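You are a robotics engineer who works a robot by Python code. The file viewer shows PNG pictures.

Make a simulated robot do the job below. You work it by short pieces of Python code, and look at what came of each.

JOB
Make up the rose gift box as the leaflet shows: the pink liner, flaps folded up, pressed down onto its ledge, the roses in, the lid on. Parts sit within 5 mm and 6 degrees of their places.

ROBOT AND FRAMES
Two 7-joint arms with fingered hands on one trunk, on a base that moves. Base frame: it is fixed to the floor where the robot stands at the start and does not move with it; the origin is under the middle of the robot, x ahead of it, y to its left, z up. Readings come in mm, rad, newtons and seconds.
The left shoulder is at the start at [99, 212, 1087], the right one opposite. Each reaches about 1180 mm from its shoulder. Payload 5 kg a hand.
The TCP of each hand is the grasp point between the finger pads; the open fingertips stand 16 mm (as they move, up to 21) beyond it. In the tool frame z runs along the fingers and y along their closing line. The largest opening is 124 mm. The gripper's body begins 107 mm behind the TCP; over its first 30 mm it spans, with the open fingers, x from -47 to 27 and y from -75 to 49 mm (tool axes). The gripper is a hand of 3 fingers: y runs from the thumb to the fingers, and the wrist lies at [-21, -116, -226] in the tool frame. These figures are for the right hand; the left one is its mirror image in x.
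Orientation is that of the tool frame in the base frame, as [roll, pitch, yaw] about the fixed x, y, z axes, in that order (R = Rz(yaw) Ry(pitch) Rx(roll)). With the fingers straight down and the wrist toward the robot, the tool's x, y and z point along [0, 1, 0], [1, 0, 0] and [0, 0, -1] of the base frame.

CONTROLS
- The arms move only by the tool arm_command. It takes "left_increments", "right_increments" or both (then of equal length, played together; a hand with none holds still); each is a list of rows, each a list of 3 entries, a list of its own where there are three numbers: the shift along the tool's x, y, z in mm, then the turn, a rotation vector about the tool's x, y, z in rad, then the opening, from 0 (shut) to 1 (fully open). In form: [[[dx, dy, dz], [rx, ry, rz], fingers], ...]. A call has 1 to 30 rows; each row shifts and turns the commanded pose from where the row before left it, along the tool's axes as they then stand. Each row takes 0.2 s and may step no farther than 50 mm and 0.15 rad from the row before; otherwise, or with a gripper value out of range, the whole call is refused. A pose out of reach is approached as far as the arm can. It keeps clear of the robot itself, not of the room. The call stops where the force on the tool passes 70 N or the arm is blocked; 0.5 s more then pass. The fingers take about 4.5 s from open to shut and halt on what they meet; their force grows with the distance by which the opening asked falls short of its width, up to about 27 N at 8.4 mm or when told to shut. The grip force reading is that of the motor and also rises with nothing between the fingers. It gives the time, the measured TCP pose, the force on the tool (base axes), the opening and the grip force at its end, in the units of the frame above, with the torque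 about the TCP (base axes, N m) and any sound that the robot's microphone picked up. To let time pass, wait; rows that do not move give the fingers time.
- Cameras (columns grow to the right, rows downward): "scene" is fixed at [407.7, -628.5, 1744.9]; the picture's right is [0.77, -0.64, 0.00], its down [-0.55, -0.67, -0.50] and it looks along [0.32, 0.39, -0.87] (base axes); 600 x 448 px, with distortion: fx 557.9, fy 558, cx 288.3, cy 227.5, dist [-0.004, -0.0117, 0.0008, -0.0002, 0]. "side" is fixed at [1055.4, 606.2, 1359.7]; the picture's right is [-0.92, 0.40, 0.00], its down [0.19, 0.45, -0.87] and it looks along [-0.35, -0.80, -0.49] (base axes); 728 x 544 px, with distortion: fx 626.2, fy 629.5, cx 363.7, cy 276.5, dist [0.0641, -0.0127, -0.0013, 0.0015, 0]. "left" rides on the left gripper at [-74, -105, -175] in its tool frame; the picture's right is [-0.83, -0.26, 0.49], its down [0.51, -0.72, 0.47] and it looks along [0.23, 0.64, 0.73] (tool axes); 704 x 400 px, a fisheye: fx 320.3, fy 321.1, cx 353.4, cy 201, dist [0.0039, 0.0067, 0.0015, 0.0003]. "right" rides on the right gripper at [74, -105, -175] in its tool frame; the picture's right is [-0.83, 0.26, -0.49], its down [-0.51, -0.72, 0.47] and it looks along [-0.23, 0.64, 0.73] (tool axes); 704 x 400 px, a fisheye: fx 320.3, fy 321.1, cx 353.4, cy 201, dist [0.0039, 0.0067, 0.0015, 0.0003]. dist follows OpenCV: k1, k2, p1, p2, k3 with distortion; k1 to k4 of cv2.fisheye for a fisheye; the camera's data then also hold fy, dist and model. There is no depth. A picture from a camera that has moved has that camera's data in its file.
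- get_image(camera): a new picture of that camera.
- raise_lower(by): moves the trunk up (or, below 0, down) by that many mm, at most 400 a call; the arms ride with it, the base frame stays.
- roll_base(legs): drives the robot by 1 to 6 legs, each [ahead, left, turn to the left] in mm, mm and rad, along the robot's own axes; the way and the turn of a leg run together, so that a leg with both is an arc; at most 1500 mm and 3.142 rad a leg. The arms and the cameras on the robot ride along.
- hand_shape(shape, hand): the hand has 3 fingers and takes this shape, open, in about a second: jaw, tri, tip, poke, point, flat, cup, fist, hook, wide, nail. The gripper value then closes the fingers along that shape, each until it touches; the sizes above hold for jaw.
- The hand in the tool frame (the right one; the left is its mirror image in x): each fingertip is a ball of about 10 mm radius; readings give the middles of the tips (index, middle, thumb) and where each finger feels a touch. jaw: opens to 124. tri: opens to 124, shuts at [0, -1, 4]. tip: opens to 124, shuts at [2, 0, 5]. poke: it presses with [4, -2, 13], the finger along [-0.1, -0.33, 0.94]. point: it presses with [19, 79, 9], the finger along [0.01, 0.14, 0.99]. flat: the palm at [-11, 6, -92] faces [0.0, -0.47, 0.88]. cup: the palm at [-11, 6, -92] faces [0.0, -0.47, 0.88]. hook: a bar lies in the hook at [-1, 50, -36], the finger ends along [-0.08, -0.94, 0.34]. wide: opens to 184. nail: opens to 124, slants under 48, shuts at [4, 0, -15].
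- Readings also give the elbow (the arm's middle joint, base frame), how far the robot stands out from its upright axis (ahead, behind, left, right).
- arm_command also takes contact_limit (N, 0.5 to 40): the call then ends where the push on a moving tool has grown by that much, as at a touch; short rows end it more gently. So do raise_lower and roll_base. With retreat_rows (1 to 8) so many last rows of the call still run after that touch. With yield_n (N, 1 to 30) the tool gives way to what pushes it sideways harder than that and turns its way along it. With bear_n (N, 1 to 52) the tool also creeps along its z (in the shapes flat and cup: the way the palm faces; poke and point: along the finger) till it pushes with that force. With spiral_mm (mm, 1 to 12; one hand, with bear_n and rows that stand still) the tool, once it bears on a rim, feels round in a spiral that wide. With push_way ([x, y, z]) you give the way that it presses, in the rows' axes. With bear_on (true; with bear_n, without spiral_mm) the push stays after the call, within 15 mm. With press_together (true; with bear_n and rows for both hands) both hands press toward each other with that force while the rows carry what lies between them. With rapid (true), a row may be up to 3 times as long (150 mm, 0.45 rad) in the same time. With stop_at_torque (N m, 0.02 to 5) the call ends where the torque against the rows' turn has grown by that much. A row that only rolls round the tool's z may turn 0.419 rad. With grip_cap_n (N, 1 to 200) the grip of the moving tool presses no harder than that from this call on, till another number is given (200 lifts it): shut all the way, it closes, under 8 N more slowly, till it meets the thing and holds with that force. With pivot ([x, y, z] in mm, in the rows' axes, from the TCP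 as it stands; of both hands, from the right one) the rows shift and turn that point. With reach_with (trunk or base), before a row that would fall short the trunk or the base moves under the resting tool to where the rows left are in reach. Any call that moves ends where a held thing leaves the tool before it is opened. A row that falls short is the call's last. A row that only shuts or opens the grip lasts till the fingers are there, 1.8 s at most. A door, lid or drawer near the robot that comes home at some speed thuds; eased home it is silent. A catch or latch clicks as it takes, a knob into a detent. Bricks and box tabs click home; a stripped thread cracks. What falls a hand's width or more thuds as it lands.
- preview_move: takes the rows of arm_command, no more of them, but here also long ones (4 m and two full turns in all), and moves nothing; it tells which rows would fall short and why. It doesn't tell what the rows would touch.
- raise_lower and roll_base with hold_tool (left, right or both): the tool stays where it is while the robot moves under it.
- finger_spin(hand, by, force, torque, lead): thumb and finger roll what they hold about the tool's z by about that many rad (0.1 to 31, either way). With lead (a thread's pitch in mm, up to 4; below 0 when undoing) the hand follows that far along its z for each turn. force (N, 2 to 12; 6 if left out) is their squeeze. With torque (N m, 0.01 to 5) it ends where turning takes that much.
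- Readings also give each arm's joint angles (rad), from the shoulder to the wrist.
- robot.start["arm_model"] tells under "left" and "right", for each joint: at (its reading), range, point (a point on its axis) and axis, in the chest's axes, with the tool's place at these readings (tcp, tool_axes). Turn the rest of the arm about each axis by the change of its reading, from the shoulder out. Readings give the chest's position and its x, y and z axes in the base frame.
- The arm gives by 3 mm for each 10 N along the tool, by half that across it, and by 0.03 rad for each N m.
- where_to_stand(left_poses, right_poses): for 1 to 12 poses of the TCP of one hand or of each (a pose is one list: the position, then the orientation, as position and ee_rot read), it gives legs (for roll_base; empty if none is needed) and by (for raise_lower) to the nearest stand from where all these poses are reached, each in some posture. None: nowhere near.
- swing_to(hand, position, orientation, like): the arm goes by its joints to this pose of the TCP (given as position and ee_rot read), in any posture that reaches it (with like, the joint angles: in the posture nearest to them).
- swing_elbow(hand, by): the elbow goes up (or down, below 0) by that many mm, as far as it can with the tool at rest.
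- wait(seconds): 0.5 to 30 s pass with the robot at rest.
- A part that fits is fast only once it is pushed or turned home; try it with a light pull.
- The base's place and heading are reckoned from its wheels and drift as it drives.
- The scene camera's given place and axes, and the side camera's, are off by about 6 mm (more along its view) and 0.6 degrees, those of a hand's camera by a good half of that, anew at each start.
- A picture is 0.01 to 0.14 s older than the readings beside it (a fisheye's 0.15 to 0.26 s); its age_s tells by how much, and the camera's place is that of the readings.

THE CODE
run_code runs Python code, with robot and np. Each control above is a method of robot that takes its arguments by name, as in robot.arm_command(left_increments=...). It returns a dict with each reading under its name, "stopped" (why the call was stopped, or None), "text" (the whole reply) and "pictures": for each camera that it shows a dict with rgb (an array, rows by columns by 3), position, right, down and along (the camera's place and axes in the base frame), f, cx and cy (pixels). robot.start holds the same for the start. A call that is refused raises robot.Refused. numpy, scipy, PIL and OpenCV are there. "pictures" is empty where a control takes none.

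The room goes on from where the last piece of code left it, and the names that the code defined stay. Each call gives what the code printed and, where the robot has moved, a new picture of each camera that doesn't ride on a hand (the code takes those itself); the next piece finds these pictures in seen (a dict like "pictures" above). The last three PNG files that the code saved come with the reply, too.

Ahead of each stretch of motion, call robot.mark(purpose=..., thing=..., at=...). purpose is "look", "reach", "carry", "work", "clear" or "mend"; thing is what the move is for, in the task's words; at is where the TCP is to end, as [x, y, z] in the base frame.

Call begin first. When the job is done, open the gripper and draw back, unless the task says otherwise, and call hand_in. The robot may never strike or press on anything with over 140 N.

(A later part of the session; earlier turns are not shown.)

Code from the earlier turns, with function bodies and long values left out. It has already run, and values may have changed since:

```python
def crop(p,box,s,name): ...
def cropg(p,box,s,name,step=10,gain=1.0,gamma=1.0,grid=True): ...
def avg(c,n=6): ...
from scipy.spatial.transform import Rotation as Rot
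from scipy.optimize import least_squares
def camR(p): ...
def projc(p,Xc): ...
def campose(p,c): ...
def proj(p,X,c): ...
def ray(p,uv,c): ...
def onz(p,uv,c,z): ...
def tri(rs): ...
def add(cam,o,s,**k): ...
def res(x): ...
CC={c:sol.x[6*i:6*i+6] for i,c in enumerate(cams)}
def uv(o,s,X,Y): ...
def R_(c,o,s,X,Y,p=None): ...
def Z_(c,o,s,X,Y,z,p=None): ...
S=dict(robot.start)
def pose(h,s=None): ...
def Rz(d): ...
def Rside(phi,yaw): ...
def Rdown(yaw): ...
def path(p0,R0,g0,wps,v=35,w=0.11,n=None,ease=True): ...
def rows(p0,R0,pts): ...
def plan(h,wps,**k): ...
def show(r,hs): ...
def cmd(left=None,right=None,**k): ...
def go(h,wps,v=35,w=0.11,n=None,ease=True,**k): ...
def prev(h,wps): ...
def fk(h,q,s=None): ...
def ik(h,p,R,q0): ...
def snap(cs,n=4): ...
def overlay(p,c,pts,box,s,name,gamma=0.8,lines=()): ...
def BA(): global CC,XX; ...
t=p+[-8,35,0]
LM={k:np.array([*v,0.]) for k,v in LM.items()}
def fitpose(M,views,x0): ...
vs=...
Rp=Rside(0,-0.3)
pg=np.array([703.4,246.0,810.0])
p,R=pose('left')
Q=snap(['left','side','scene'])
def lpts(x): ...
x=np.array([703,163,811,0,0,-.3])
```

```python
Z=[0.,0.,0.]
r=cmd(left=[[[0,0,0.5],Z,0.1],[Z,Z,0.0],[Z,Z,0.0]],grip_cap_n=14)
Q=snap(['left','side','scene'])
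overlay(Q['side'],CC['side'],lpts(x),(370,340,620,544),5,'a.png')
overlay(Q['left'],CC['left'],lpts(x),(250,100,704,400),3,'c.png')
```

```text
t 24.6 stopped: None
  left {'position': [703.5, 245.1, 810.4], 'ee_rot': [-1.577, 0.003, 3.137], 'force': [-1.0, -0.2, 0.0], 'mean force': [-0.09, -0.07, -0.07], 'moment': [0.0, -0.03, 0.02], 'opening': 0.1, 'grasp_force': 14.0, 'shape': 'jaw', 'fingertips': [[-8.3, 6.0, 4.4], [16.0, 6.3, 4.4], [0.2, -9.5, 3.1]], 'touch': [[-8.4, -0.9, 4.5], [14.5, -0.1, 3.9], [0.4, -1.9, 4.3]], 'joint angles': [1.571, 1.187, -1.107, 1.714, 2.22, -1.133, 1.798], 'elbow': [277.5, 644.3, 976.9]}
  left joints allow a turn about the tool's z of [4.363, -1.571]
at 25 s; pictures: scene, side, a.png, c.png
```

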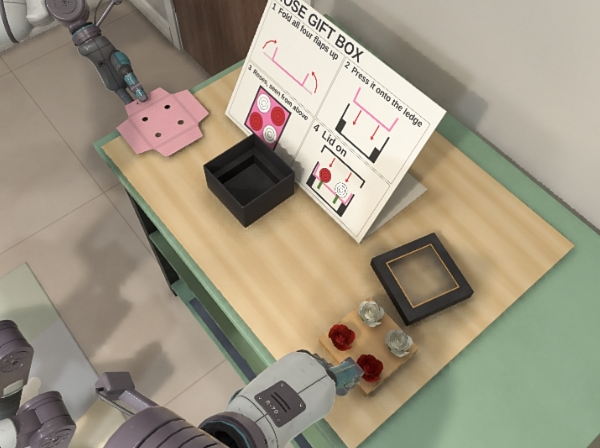

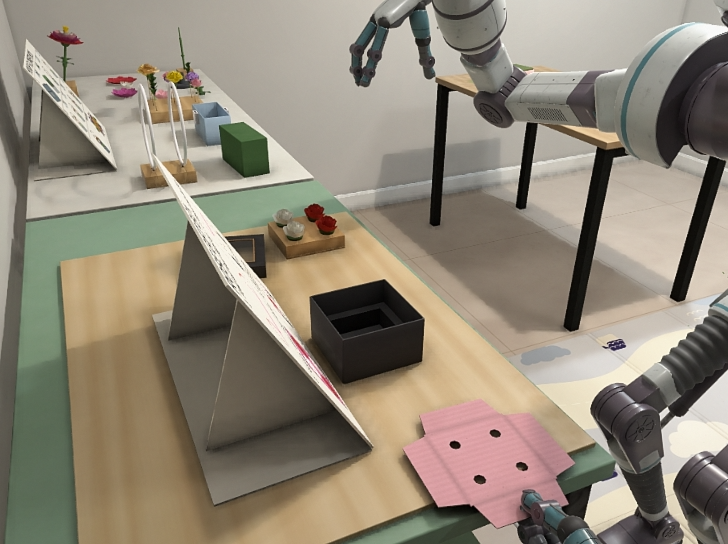

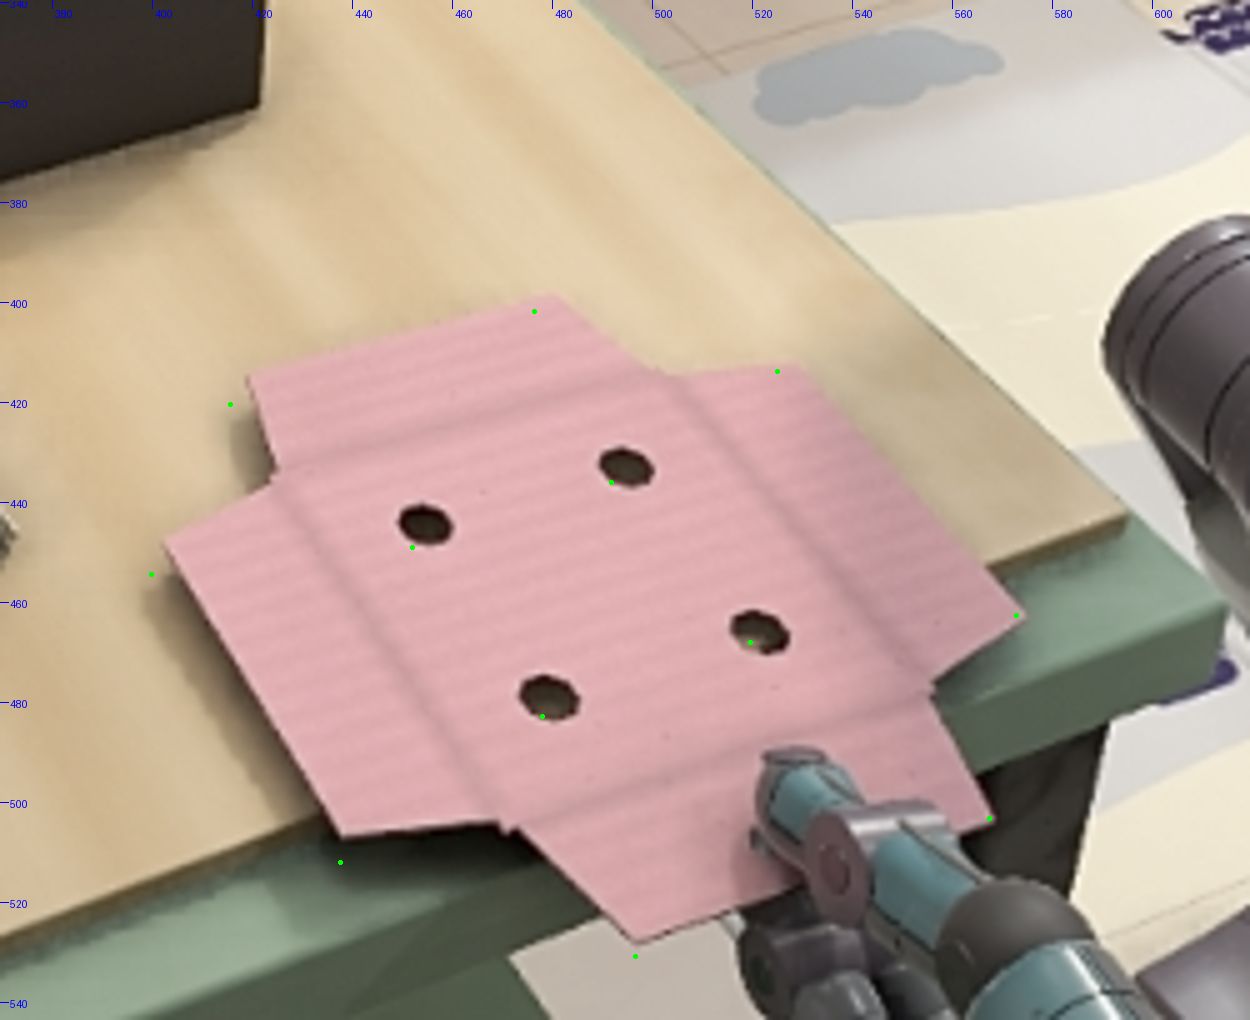

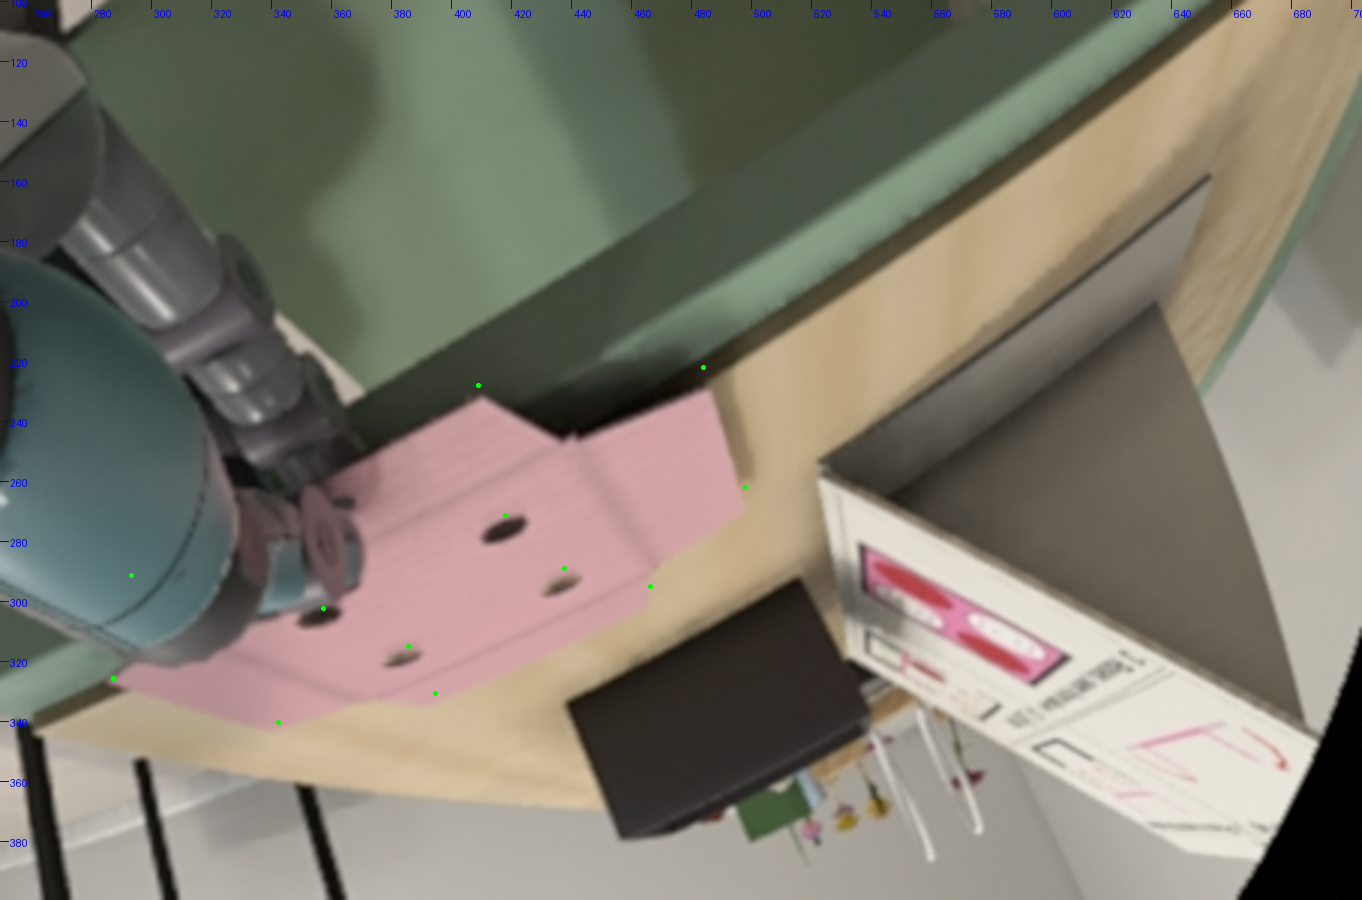

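```python
FD={'F':(1,0),'N':(-1,0),'L':(0,1),'R':(0,-1)}
def lmodel(a):  # a: dict flap->deg
    M={k:v for k,v in LM.items() if k[0]=='h'}
    for f,d in FD.items():
        t=np.radians(a[f]); d=np.array([*d,0.])
        for e in ('LR' if f in 'FN' else 'FN'):
            M['f'+f+e]=d*(55+34.2*np.cos(t))+np.array([*FD[e],0.])*45+[0,0,34.2*np.sin(t)]
    for a_ in 'FN':
        for b_ in 'LR': M['c'+a_+b_]=55*(np.array([*FD[a_],0.])+[*FD[b_],0])
    return M
def lworld(x):
    R=Rot.from_euler('yxz',x[3:6],degrees=True).as_matrix(); return {k:np.array(x[:3])+R@v for k,v in lmodel(dict(zip('FNLR',x[6:]))).items()}
def lfit(views,x0,wa=0.02):
    x0=np.array(x0,float)
    def f(x):
        W=lworld(x); r=[]
        for c,p,o,s,d in views: r+=list((proj(p,np.array([W[k] for k in d]),CC[c])-np.array([uv(o,s,*d[k]) for k in d])).ravel())
        return np.r_[r,wa*(x[6:]-x0[6:])]
    s=least_squares(f,x0,loss='soft_l1'); print('liner xyz, roll(y) pitch(x) yaw, F N L R',s.x,'rms',np.sqrt(np.mean(s.fun**2))); return s.x
def llines(x):
    W=lworld(x); L=[['cFL','cFR','cNR','cNL','cFL'],['cFL','fFL','fFR','cFR'],['cNL','fNL','fNR','cNR'],['cFL','fLF','fLN','cNL'],['cFR','fRF','fRN','cNR']]
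    return [W[k] for k in W if k[0]=='h'],[[W[k] for k in l] for l in L]
vs=[('side',Q['side'],(370,340),5,dict(hNR=(626,467),hFR=(425,524),hFL=(549,697),hNL=(759,632),fRN=(553,293),fRF=(246,373),fNR=(797,363),fNL=(1025,618),fLN=(993,820),fLF=(638,944),fFL=(342,835),fFR=(162,538))),
('left',Q['left'],(250,100),3,dict(hFL=(504,529),hFR=(562,585),hNR=(403,657),fLF=(484,395),fFL=(711,388),fFR=(747,512),fRF=(648,607)))]
LX=lfit(vs,[703,163,815,0,0,0,0,0,0,0],wa=0.3)
p,R=pose('left'); RL=Rot.from_euler('yxz',LX[3:6],degrees=True).as_matrix()
inh_p=RL.T@(p-LX[:3]); inh_R=RL.T@R; print(inh_p)
def Ry(d): return Rot.from_euler('y',d,degrees=True).as_matrix()
def Rx(d): return Rot.from_euler('x',d,degrees=True).as_matrix()
def rollpose(rho,cx,cy,h):
    sg=np.sign(rho); RL=Ry(rho); c=np.array([cx,cy,811+h])-RL@np.array([55*sg,0,0])
    return c+RL@inh_p,RL@inh_R
W=[(*rollpose(a,660,125,4),0) for a in (-10,-45,-90)]+[(*rollpose(a,715,125,4),0) for a in (10,45,90)]
for w_ in W: print(w_[0])
r=prev('left',W)
q=np.array(S['left_joint angles'])
for i,(p,R,g) in enumerate(path(*pose('left'),0,W,n=40)):
    q,e=ik('left',p,R,q)
    if i%3==0: print(p,q,round(e,1),fk('left',q)[2][3],fk('left',q)[2][5])
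```

```text
liner xyz, roll(y) pitch(x) yaw, F N L R [700.63 162.72 814.38  -1.05  -1.49  -1.72   1.06   0.24  -0.18   0.22] rms 0.4069997201695156
[ 0.36 82.51 -1.84]
[714.84 207.51 822.81]
[700.45 207.51 852.85]
[661.84 207.51 870.36]
[660.88 207.51 822.68]
[675.07 207.51 852.33]
[713.16 207.51 869.64]
every row is in reach
left fingertips at the last pose, as now bent (base frame): [[707.0, 203.0, 861.0], [706.0, 204.0, 884.0], [723.0, 204.0, 869.0]]
[709.93 224.16 816.03] [ 1.58  1.17 -1.11  1.75  2.17 -1.06  1.81] 0.0 [281.64 640.07 975.64] [678.46 447.56 933.6 ]
[713.43 207.51 832.18] [ 1.54  1.21 -1.08  1.85  2.08 -0.86  1.72] 0.0 [266.2  647.24 979.09] [649.63 428.6  940.68]
[705.26 207.51 847.45] [ 1.45  1.27 -1.03  1.94  2.07 -0.62  1.49] 0.0 [236.58 658.6  983.44] [611.69 428.59 931.66]
[690.51 207.51 859.27] [ 1.24  1.3  -0.89  2.01  2.21 -0.38  1.05] 0.0 [205.22 664.99 974.49] [573.6  428.57 905.99]
[666.69 207.51 868.83] [ 0.76  1.17 -0.39  2.05  2.39 -0.32  0.44] 0.0 [155.87 646.36 894.14] [540.79 428.55 867.78]
[661.59 207.51 868.27] [ 0.75  1.19 -0.39  2.06  2.39 -0.31  0.47] 0.0 [153.81 650.78 903.72] [535.69 428.58 870.65]
[661.22 207.51 855.52] [ 1.11  1.34 -0.77  2.08  2.13 -0.4   1.17] 0.0 [183.46 670.93 980.01] [547.69 428.62 909.88]
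[660.99 207.51 838.22] [ 1.28  1.3  -0.87  2.02  2.03 -0.71  1.64] 0.0 [209.17 665.67 981.18] [580.61 428.6  935.07]
[660.89 207.51 825.18] [ 1.41  1.23 -0.93  1.91  2.09 -1.04  1.94] 0.0 [245.51 651.97 968.61] [627.5  428.6  946.53]
[662.4  207.51 826.96] [ 1.51  1.14 -0.98  1.78  2.2  -1.33  2.21] 0.0 [286.62 632.92 958.22] [679.69 428.6  951.63]
[672.88 207.51 849.61] [ 1.61  1.04 -1.02  1.62  2.36 -1.57  2.47] 0.0 [330.37 609.11 954.13] [734.94 428.59 959.11]
[685.23 207.51 860.19] [ 1.66  0.96 -1.07  1.47  2.51 -1.74  2.71] 0.0 [365.38 584.29 948.25] [780.13 428.58 942.87]
[699.66 207.51 866.74] [ 1.69  0.88 -1.12  1.33  2.66 -1.85  2.92] 0.0 [392.07 561.16 942.2 ] [814.18 428.58 919.01]
[713.16 207.51 869.64] [ 1.81  0.85 -1.34  1.23  2.86 -1.89  3.  ] 2.7 [416.57 548.92 966.93] [836.75 428.62 894.35]
at 25 s; pictures: scene, side
```

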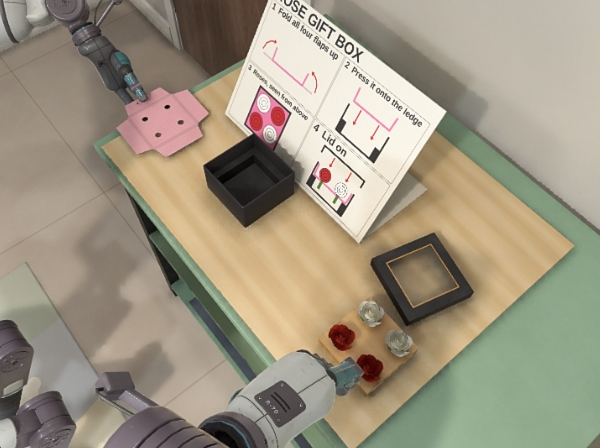

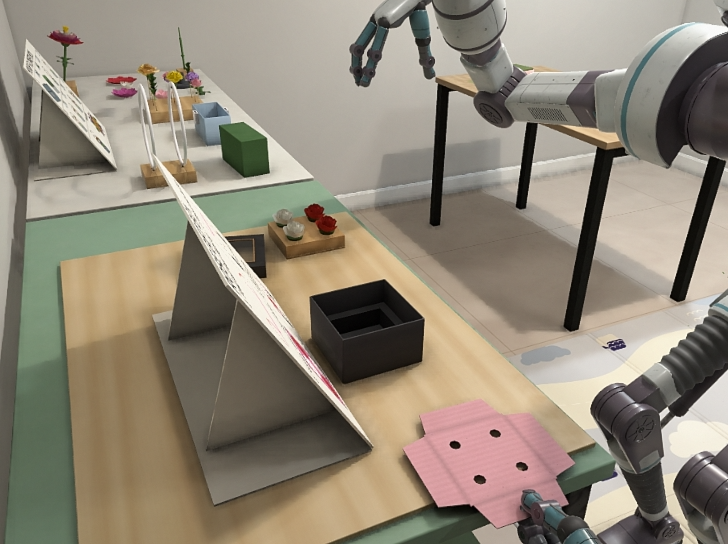

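```python
def foldpose(rho,beta,xt,cy,up=0):
    sg=np.sign(rho); b=np.radians(beta)
    return rollpose(rho,xt-sg*34.2*np.cos(b),cy,34.2*np.sin(b)+up)
p,R=pose('left')
XT=625; CY=130
W=[(p+[0,-3,22],Ry(-8)@R,0),(*foldpose(-23,23,XT,CY,6),0),(*foldpose(-28,25,XT,CY),0),(*foldpose(-39,18,XT,CY),0),(*foldpose(-50,12,XT,CY),0)]
for w_ in W: print(w_[0])
robot.mark(purpose='work',thing='near flap of the pink liner',at=[float(x) for x in foldpose(-92,5,XT,CY)[0]])
r=go('left',W,v=10,w=0.07)
Q=snap(['left','side','scene'])
cropg(Q['side'],(370,300,620,520),5,'a.png')
cropg(Q['scene'],(100,60,230,180),8,'b.png')
cropg(Q['left'],(260,180,560,380),4,'c.png')
```

```text
[703.5 242.1 832.4]
[708.16 212.51 850.31]
[705.74 212.51 849.82]
[701.71 212.51 854.98]
[695.45 212.51 859.34]
t 28.3 stopped: None
  left {'position': [695.2, 212.6, 859.2], 'ee_rot': [-1.563, 0.856, -3.093], 'force': [0.2, -1.3, 1.2], 'moment': [-0.06, 0.06, 0.07], 'opening': 0.1, 'grasp_force': 13.7, 'shape': 'jaw', 'fingertips': [[-7.5, 6.3, 4.8], [14.8, 6.0, 3.8], [-1.3, -9.3, 2.8]], 'touch': [[-9.4, -0.7, 4.5], [15.3, -2.3, 3.0], [-0.8, -1.5, 3.4]], 'joint angles': [1.333, 1.309, -0.958, 1.993, 2.173, -0.45, 1.197], 'elbow': [209.5, 665.4, 986.3]}
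  left joints allow a turn about the tool's z of [4.014, -2.443]
at 28 s; pictures: scene, side, a.png, b.png, c.png
```

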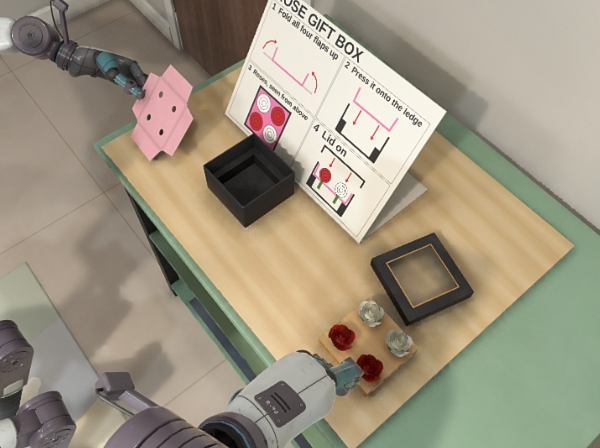

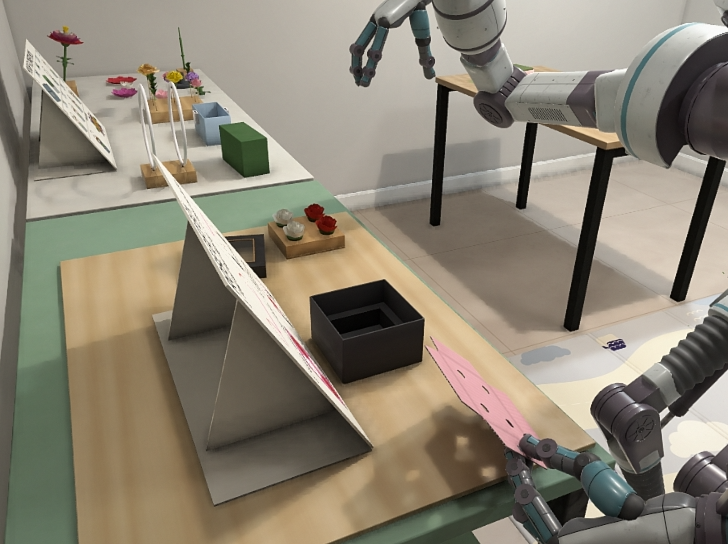

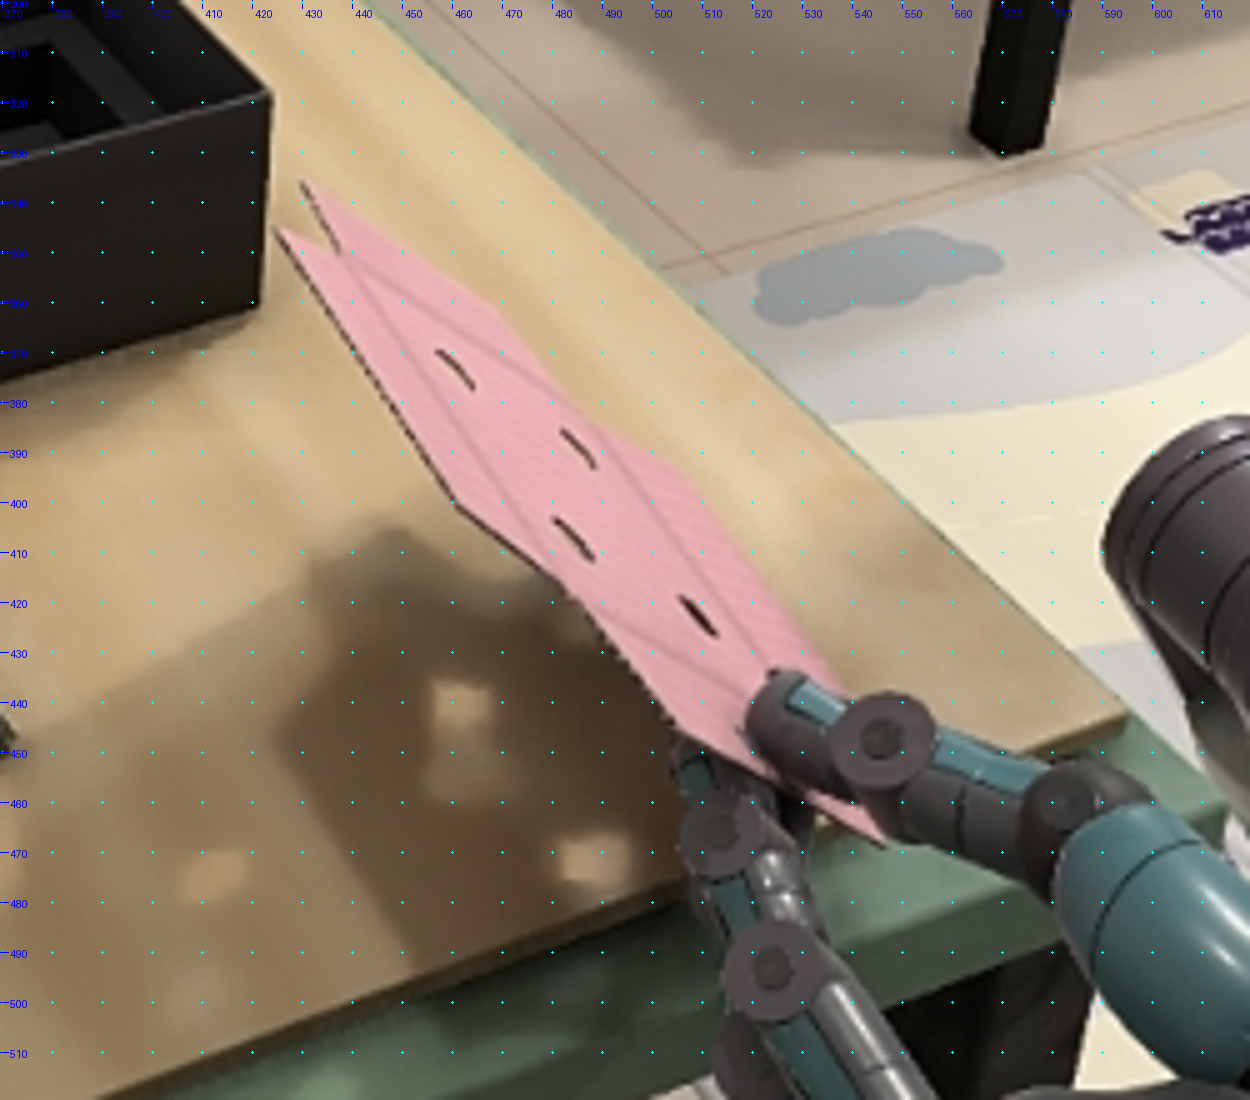

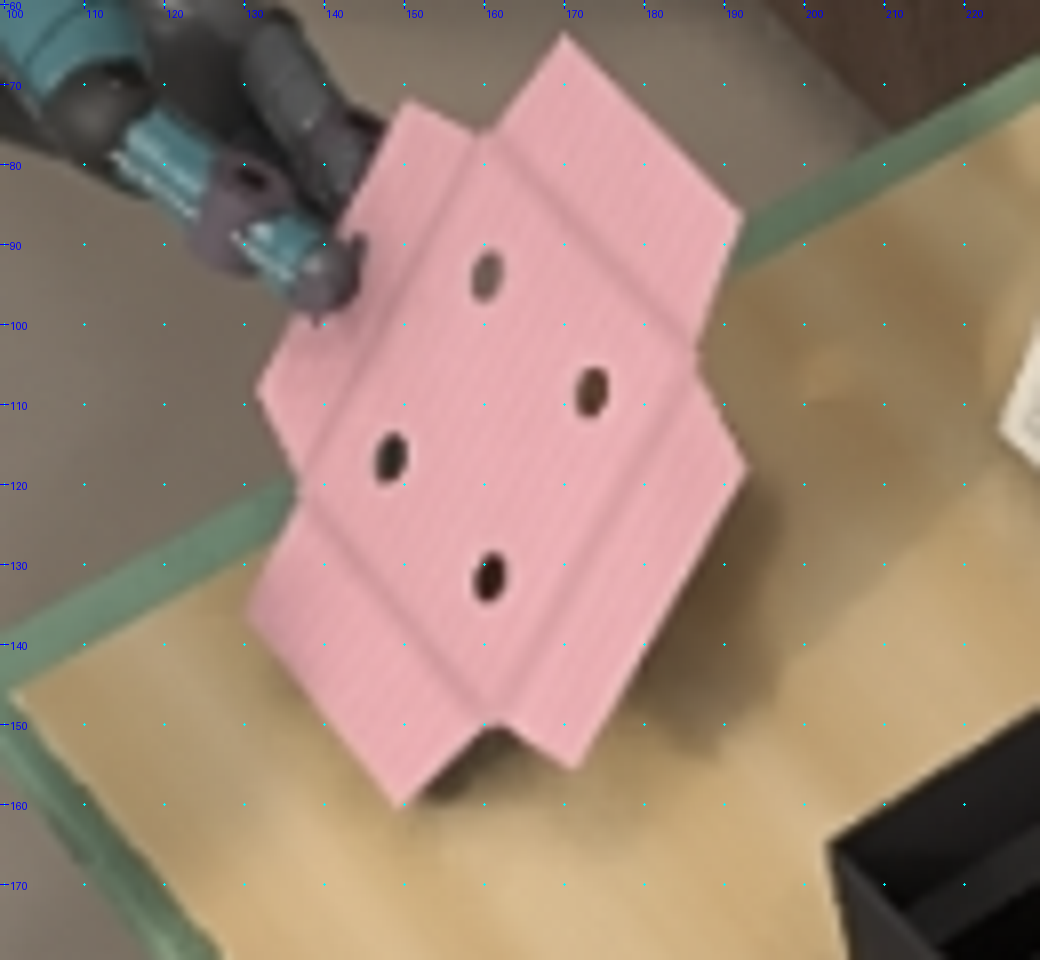

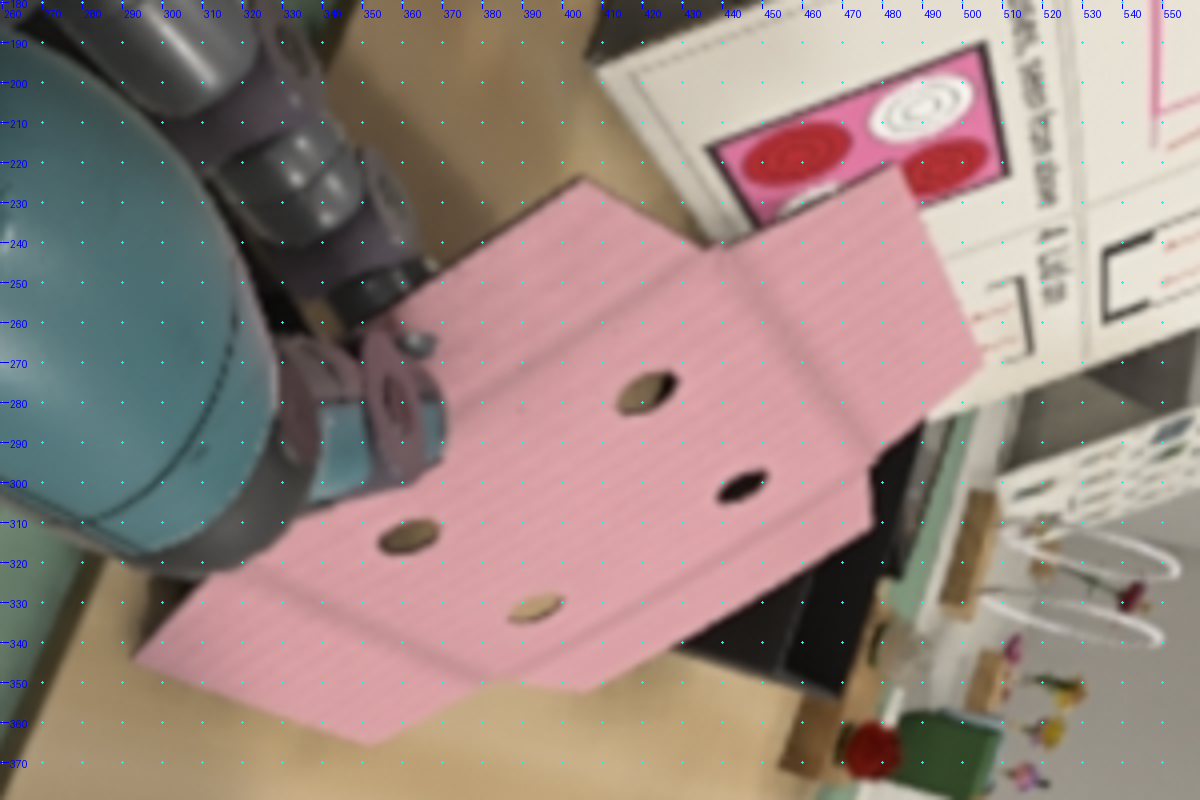

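```python
vs=[('side',Q['side'],(370,300),5,dict(fRF=(301,180),fFR=(275,226),fFL=(458,504),fRN=(499,309),fNR=(682,470),fLN=(886,846))),
('scene',Q['scene'],(100,60),8,dict(hFL=(487,276),hFR=(592,392),hNL=(391,458),hNR=(490,577),fFL=(564,32),fFR=(745,213),fRF=(750,467),fRN=(574,771),fNR=(399,811),fNL=(243,613),fLN=(255,389),fLF=(408,97))),
('left',Q['left'],(260,180),4,dict(hFL=(646,394),hFR=(743,486),hNL=(408,537),hNR=(537,608),fLF=(584,177),fFL=(896,162),fFR=(986,362),fRF=(875,526),fRN=(586,694),fNR=(372,747),fNL=(130,660)))]
LX=lfit(vs,[695,130,860,-45,0,0,0,20,0,0],wa=0.02)
W_=lworld(LX); print(W_['fNL'],W_['fNR'])
p,R=pose('left'); RL=Rot.from_euler('yxz',LX[3:6],degrees=True).as_matrix()
print('tcp in liner',RL.T@(p-LX[:3]),[RL.T@(p+R@np.array(t)-LX[:3]) for t in S['left_touch']])
print('rot rel',np.degrees(Rot.from_matrix((RL.T@R)@inh_R.T).as_rotvec()))
r=robot.wait(seconds=1.5); S.update(r); show(r,['left'])
```

```text
liner xyz, roll(y) pitch(x) yaw, F N L R [690.75 134.01 871.31 -44.48  -6.95  -3.15   1.13   7.89   1.98   1.35] rms 0.7740724576283078
[626.21 175.16 807.37] [621.3   85.95 818.27]
tcp in liner [-1.66 79.6  -1.86] [array([ 7.59, 74.82, -1.06]), array([-17.13,  76.66,  -1.33]), array([-1.03, 76.  , -0.83])]
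rot rel [ 6.82 -5.65 -2.6 ]
t 29.8 stopped: None
  left {'position': [695.2, 212.5, 859.2], 'ee_rot': [-1.563, 0.856, -3.094], 'force': [-0.1, 0.8, 1.5], 'mean force': [0.14, -0.28, 1.04], 'moment': [-0.01, 0.07, 0.04], 'opening': 0.1, 'grasp_force': 14.0, 'shape': 'jaw', 'fingertips': [[-7.5, 6.3, 4.8], [14.8, 6.0, 3.8], [-1.3, -9.3, 2.8]], 'touch': [[-9.0, -0.7, 4.2], [14.4, -1.6, 3.0], [0.5, -1.8, 3.6]], 'joint angles': [1.333, 1.309, -0.958, 1.993, 2.175, -0.45, 1.197], 'elbow': [209.5, 665.4, 986.3]}
at 30 s; pictures: scene, side
```

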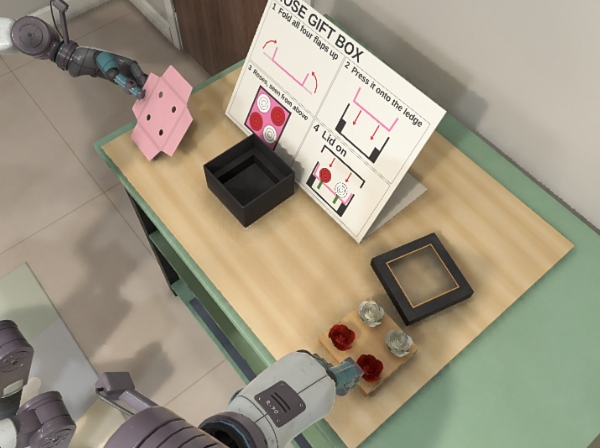

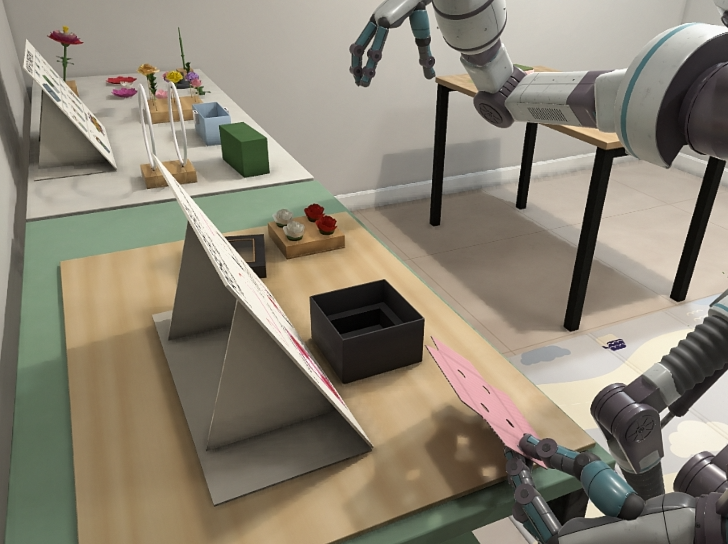

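```python
inh0=(inh_p.copy(),inh_R.copy())
inh_p=RL.T@(p-LX[:3]); inh_R=RL.T@R
XT=626; CY=130
W=[(*foldpose(-57,27,XT,CY),0),(*foldpose(-68,18,XT,CY),0)]
for w_ in W: print(w_[0],Rot.from_matrix(w_[1]@Rside(0,0).T).as_euler('yxz',degrees=True))
r=go('left',W,v=8,w=0.06,grip_cap_n=24)
Q=snap(['left','side','scene'])
cropg(Q['side'],(370,280,620,500),5,'a.png')
cropg(Q['scene'],(80,50,210,180),8,'b.png')
cropg(Q['left'],(260,200,560,400),4,'c.png')
```

```text
[687.09 209.6  870.25] [-62.24   5.25   6.93]
[680.24 209.6  870.33] [-73.18   3.83   7.8 ]
t 32.2 stopped: None
  left {'position': [679.8, 210.2, 870.9], 'ee_rot': [-1.794, 1.265, 3.068], 'force': [0.2, 0.2, 1.1], 'moment': [-0.1, 0.04, 0.02], 'opening': 0.1, 'grasp_force': 24.2, 'shape': 'jaw', 'fingertips': [[-4.7, 6.9, 4.8], [15.2, 5.3, 3.9], [-0.7, -9.5, 3.9]], 'touch': [[-6.0, 1.3, 5.3], [13.8, -2.6, 2.0], [0.5, -2.1, 4.1]], 'joint angles': [1.093, 1.34, -0.789, 2.114, 2.103, -0.119, 0.878], 'elbow': [179.3, 670.7, 979.4]}
  left joints allow a turn about the tool's z of [3.84, -2.793]
at 32 s; pictures: scene, side, a.png, b.png, c.png
```

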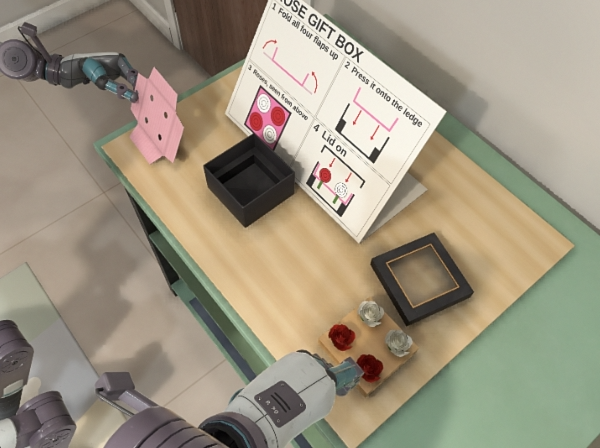

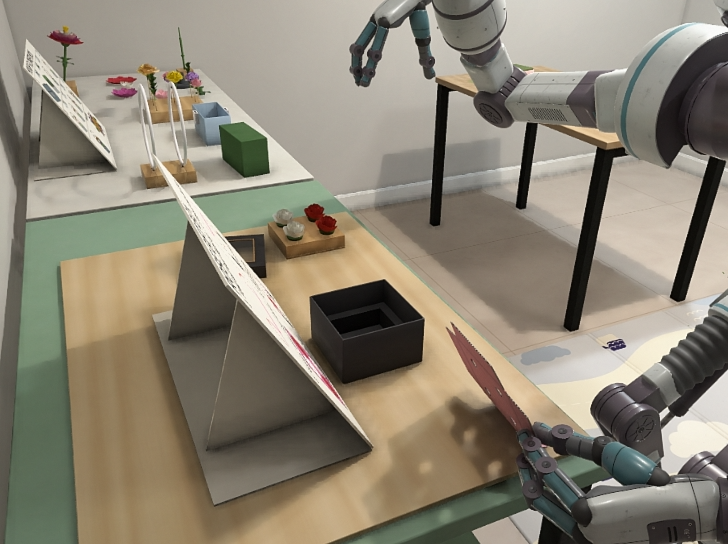

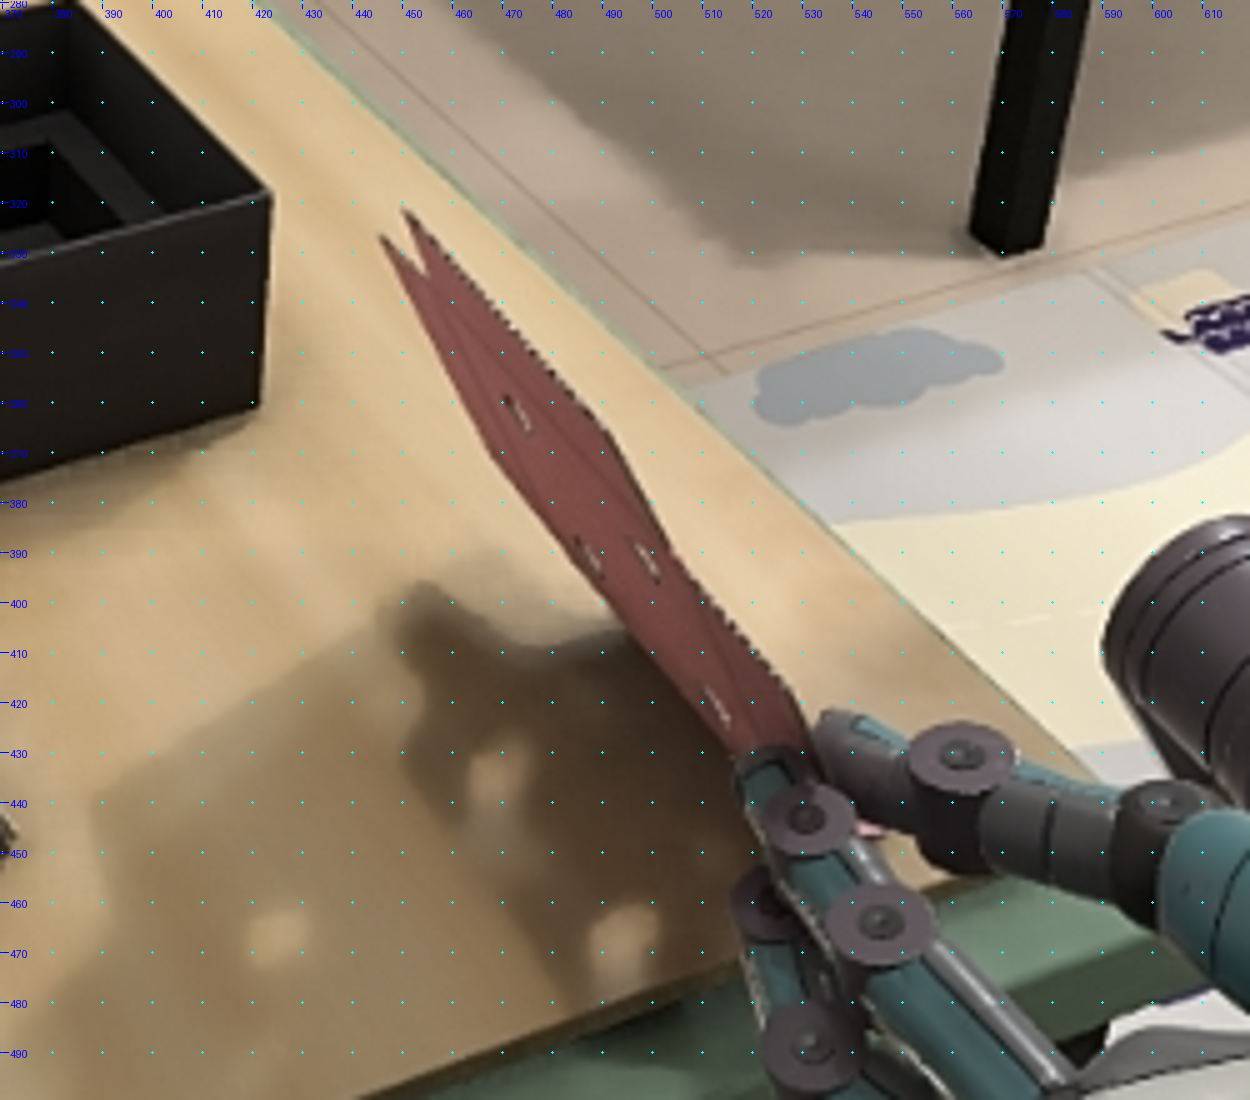

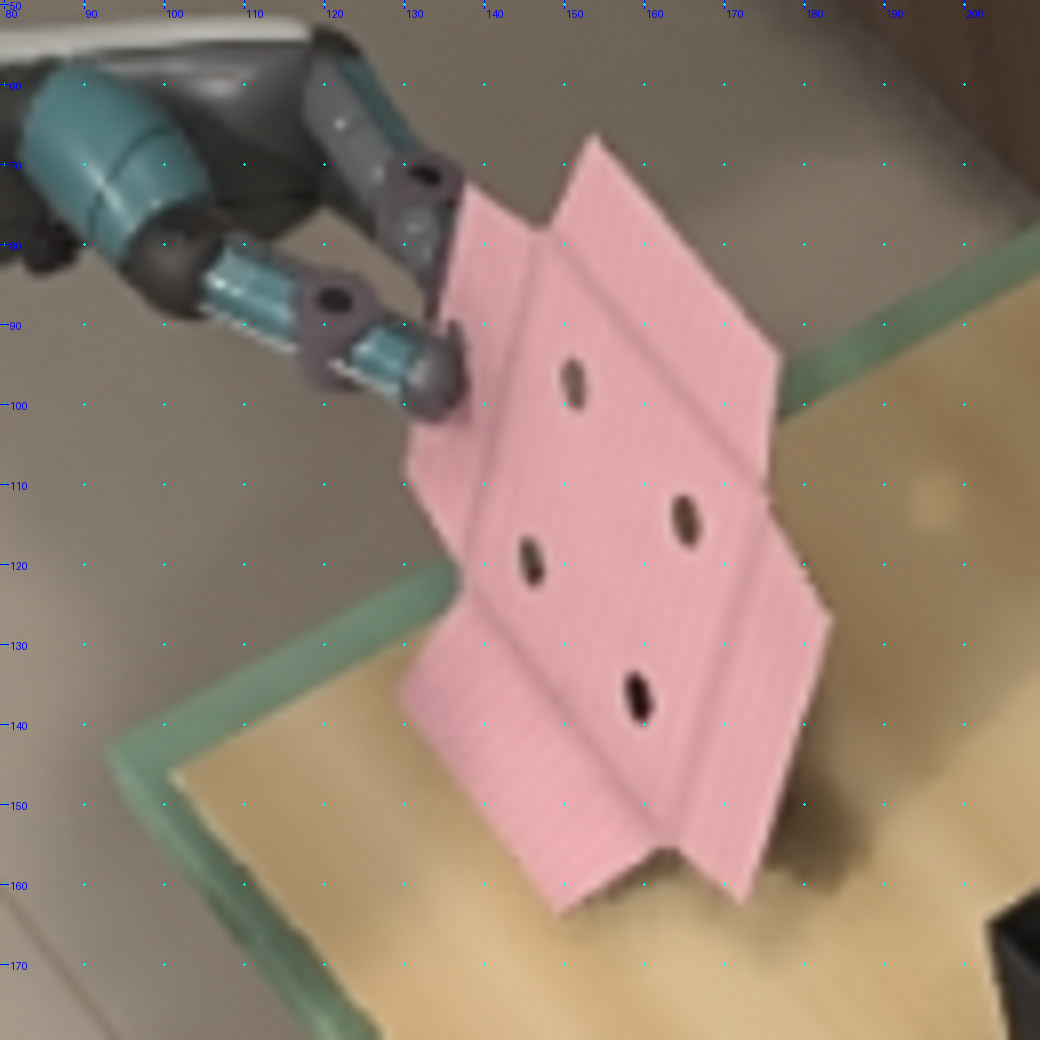

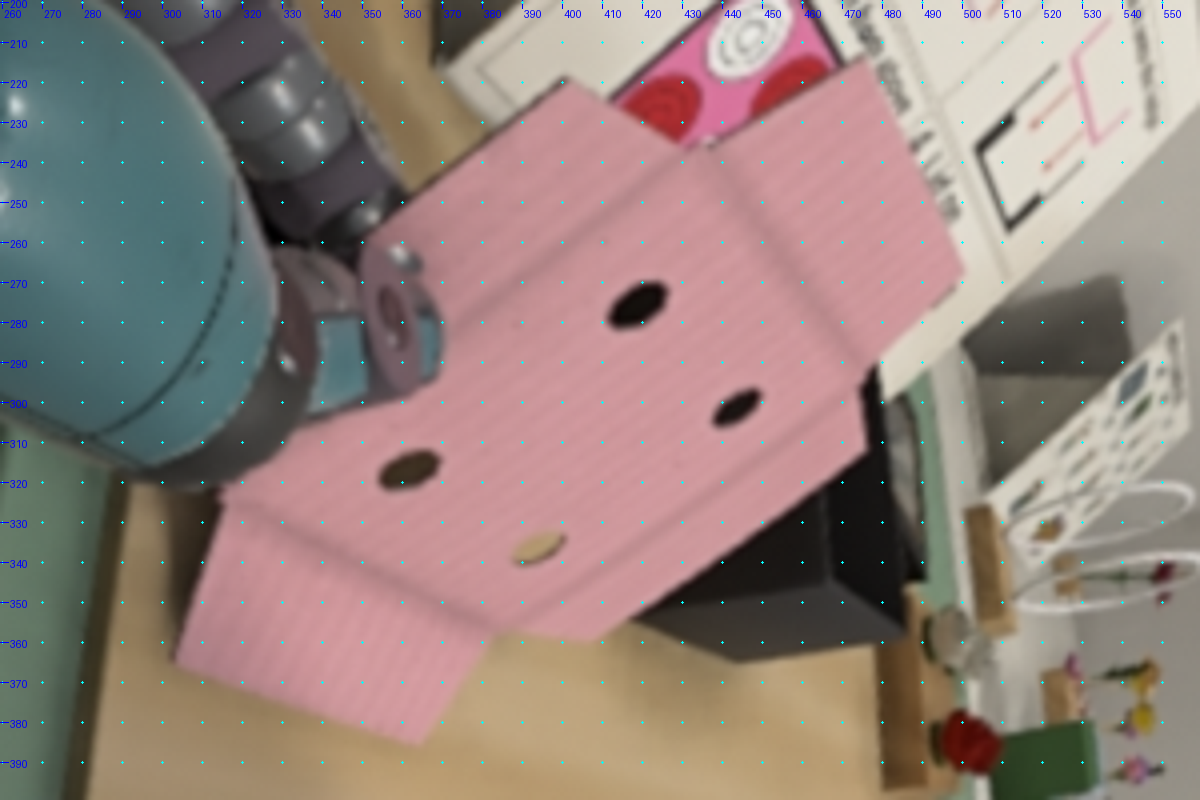

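```python
vs=[('side',Q['side'],(370,280),5,dict(fRF=(405,207),fFR=(380,232),fRN=(615,440))),
('scene',Q['scene'],(80,50),8,dict(hFL=(574,384),hFR=(686,521),hNL=(531,561),hNR=(639,697),fFL=(594,131),fFR=(781,352),fRF=(834,619),fRN=(744,907),fNR=(556,918),fNL=(397,693),fLN=(403,468),fLF=(466,180))),
('left',Q['left'],(260,200),4,dict(hFL=(637,305),hFR=(737,408),hNL=(410,470),hNR=(539,548),fLF=(565,78),fFL=(864,56),fFR=(968,273),fRF=(868,450),fRN=(594,645),fNR=(421,746),fNL=(175,663)))]
LX=lfit(vs,[685,130,870,-65,0,0,0,45,0,0],wa=0.02)
W_=lworld(LX); print(W_['fNL'],W_['fNR'],W_['cNL'],W_['cNR'])
def inhand(h,LX):
    p,R=pose(h); RL=Rot.from_euler('yxz',LX[3:6],degrees=True).as_matrix()
    print('tcp in liner',RL.T@(p-LX[:3]),[RL.T@(p+R@np.array(t)-LX[:3]) for t in S.get(h+'_touch',[]) if t])
    return RL.T@(p-LX[:3]),RL.T@R
a,b=inhand('left',LX)
print('rot rel',np.degrees(Rot.from_matrix(b@inh0[1].T).as_rotvec()))
```

```text
liner xyz, roll(y) pitch(x) yaw, F N L R [676.43 130.82 871.78 -63.3   -0.72  -1.94  -1.91  39.11   2.28   4.75] rms 3.5287308246719356
[622.05 176.89 808.07] [619.01  86.95 809.2 ] [653.58 186.   821.96] [649.86  76.07 823.34]
tcp in liner [ 0.41 79.46 -0.56] [array([ 6.57, 74.35, -1.86]), array([-13.62,  77.33,  -0.62]), array([-0.4 , 75.05,  0.62])]
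rot rel [  9.17 -10.    -2.16]
at 32 s; pictures: none, as the robot has not moved
```

```python
LX=lfit(vs[1:],LX,wa=0.02)
inh_p,inh_R=inhand('left',LX)
XT=622; CY=131
W=[(*foldpose(-78,14,XT,CY,-1.5),0),(*foldpose(-93,7,XT,CY,-1.5),0)]
for w_ in W: print(w_[0],Rot.from_matrix(w_[1]@Rside(0,0).T).as_euler('yxz',degrees=True))
r=go('left',W,v=8,w=0.07)
Q=snap(['left','side','scene'])
cropg(Q['side'],(420,270,640,490),5,'a.png')
cropg(Q['scene'],(70,60,200,190),8,'b.png')
cropg(Q['left'],(260,200,560,400),4,'c.png')
```

```text
liner xyz, roll(y) pitch(x) yaw, F N L R [676.44 130.84 871.6  -63.11  -0.73  -2.08  -0.45  39.03   2.91   1.22] rms 0.6400965083368914
tcp in liner [ 0.49 79.43 -0.29] [array([ 6.66, 74.34, -1.58]), array([-13.54,  77.3 ,  -0.4 ]), array([-0.32, 75.02,  0.88])]
[667.   210.43 871.99] [-87.68   1.81  10.91]
[653.33 210.43 869.09] [-102.41   -1.06   11.  ]
t 34.9 stopped: None
  left {'position': [652.5, 210.0, 867.2], 'ee_rot': [1.503, 1.349, 0.121], 'force': [0.2, 0.5, 1.3], 'moment': [-0.05, 0.03, 0.03], 'opening': 0.1, 'grasp_force': 24.4, 'shape': 'jaw', 'fingertips': [[-5.7, 7.2, 4.7], [15.8, 6.7, 3.7], [-0.7, -9.5, 3.9]], 'touch': [[-7.2, -0.8, 4.4], [15.4, -0.9, 3.9], [-0.4, -1.8, 4.1]], 'joint angles': [0.499, 0.777, -0.017, 2.086, 2.178, -0.375, 0.084], 'elbow': [90.8, 545.2, 742.3]}
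  left joints allow a turn about the tool's z of [3.316, -0.524]
at 35 s; pictures: scene, side, a.png, b.png, c.png
```

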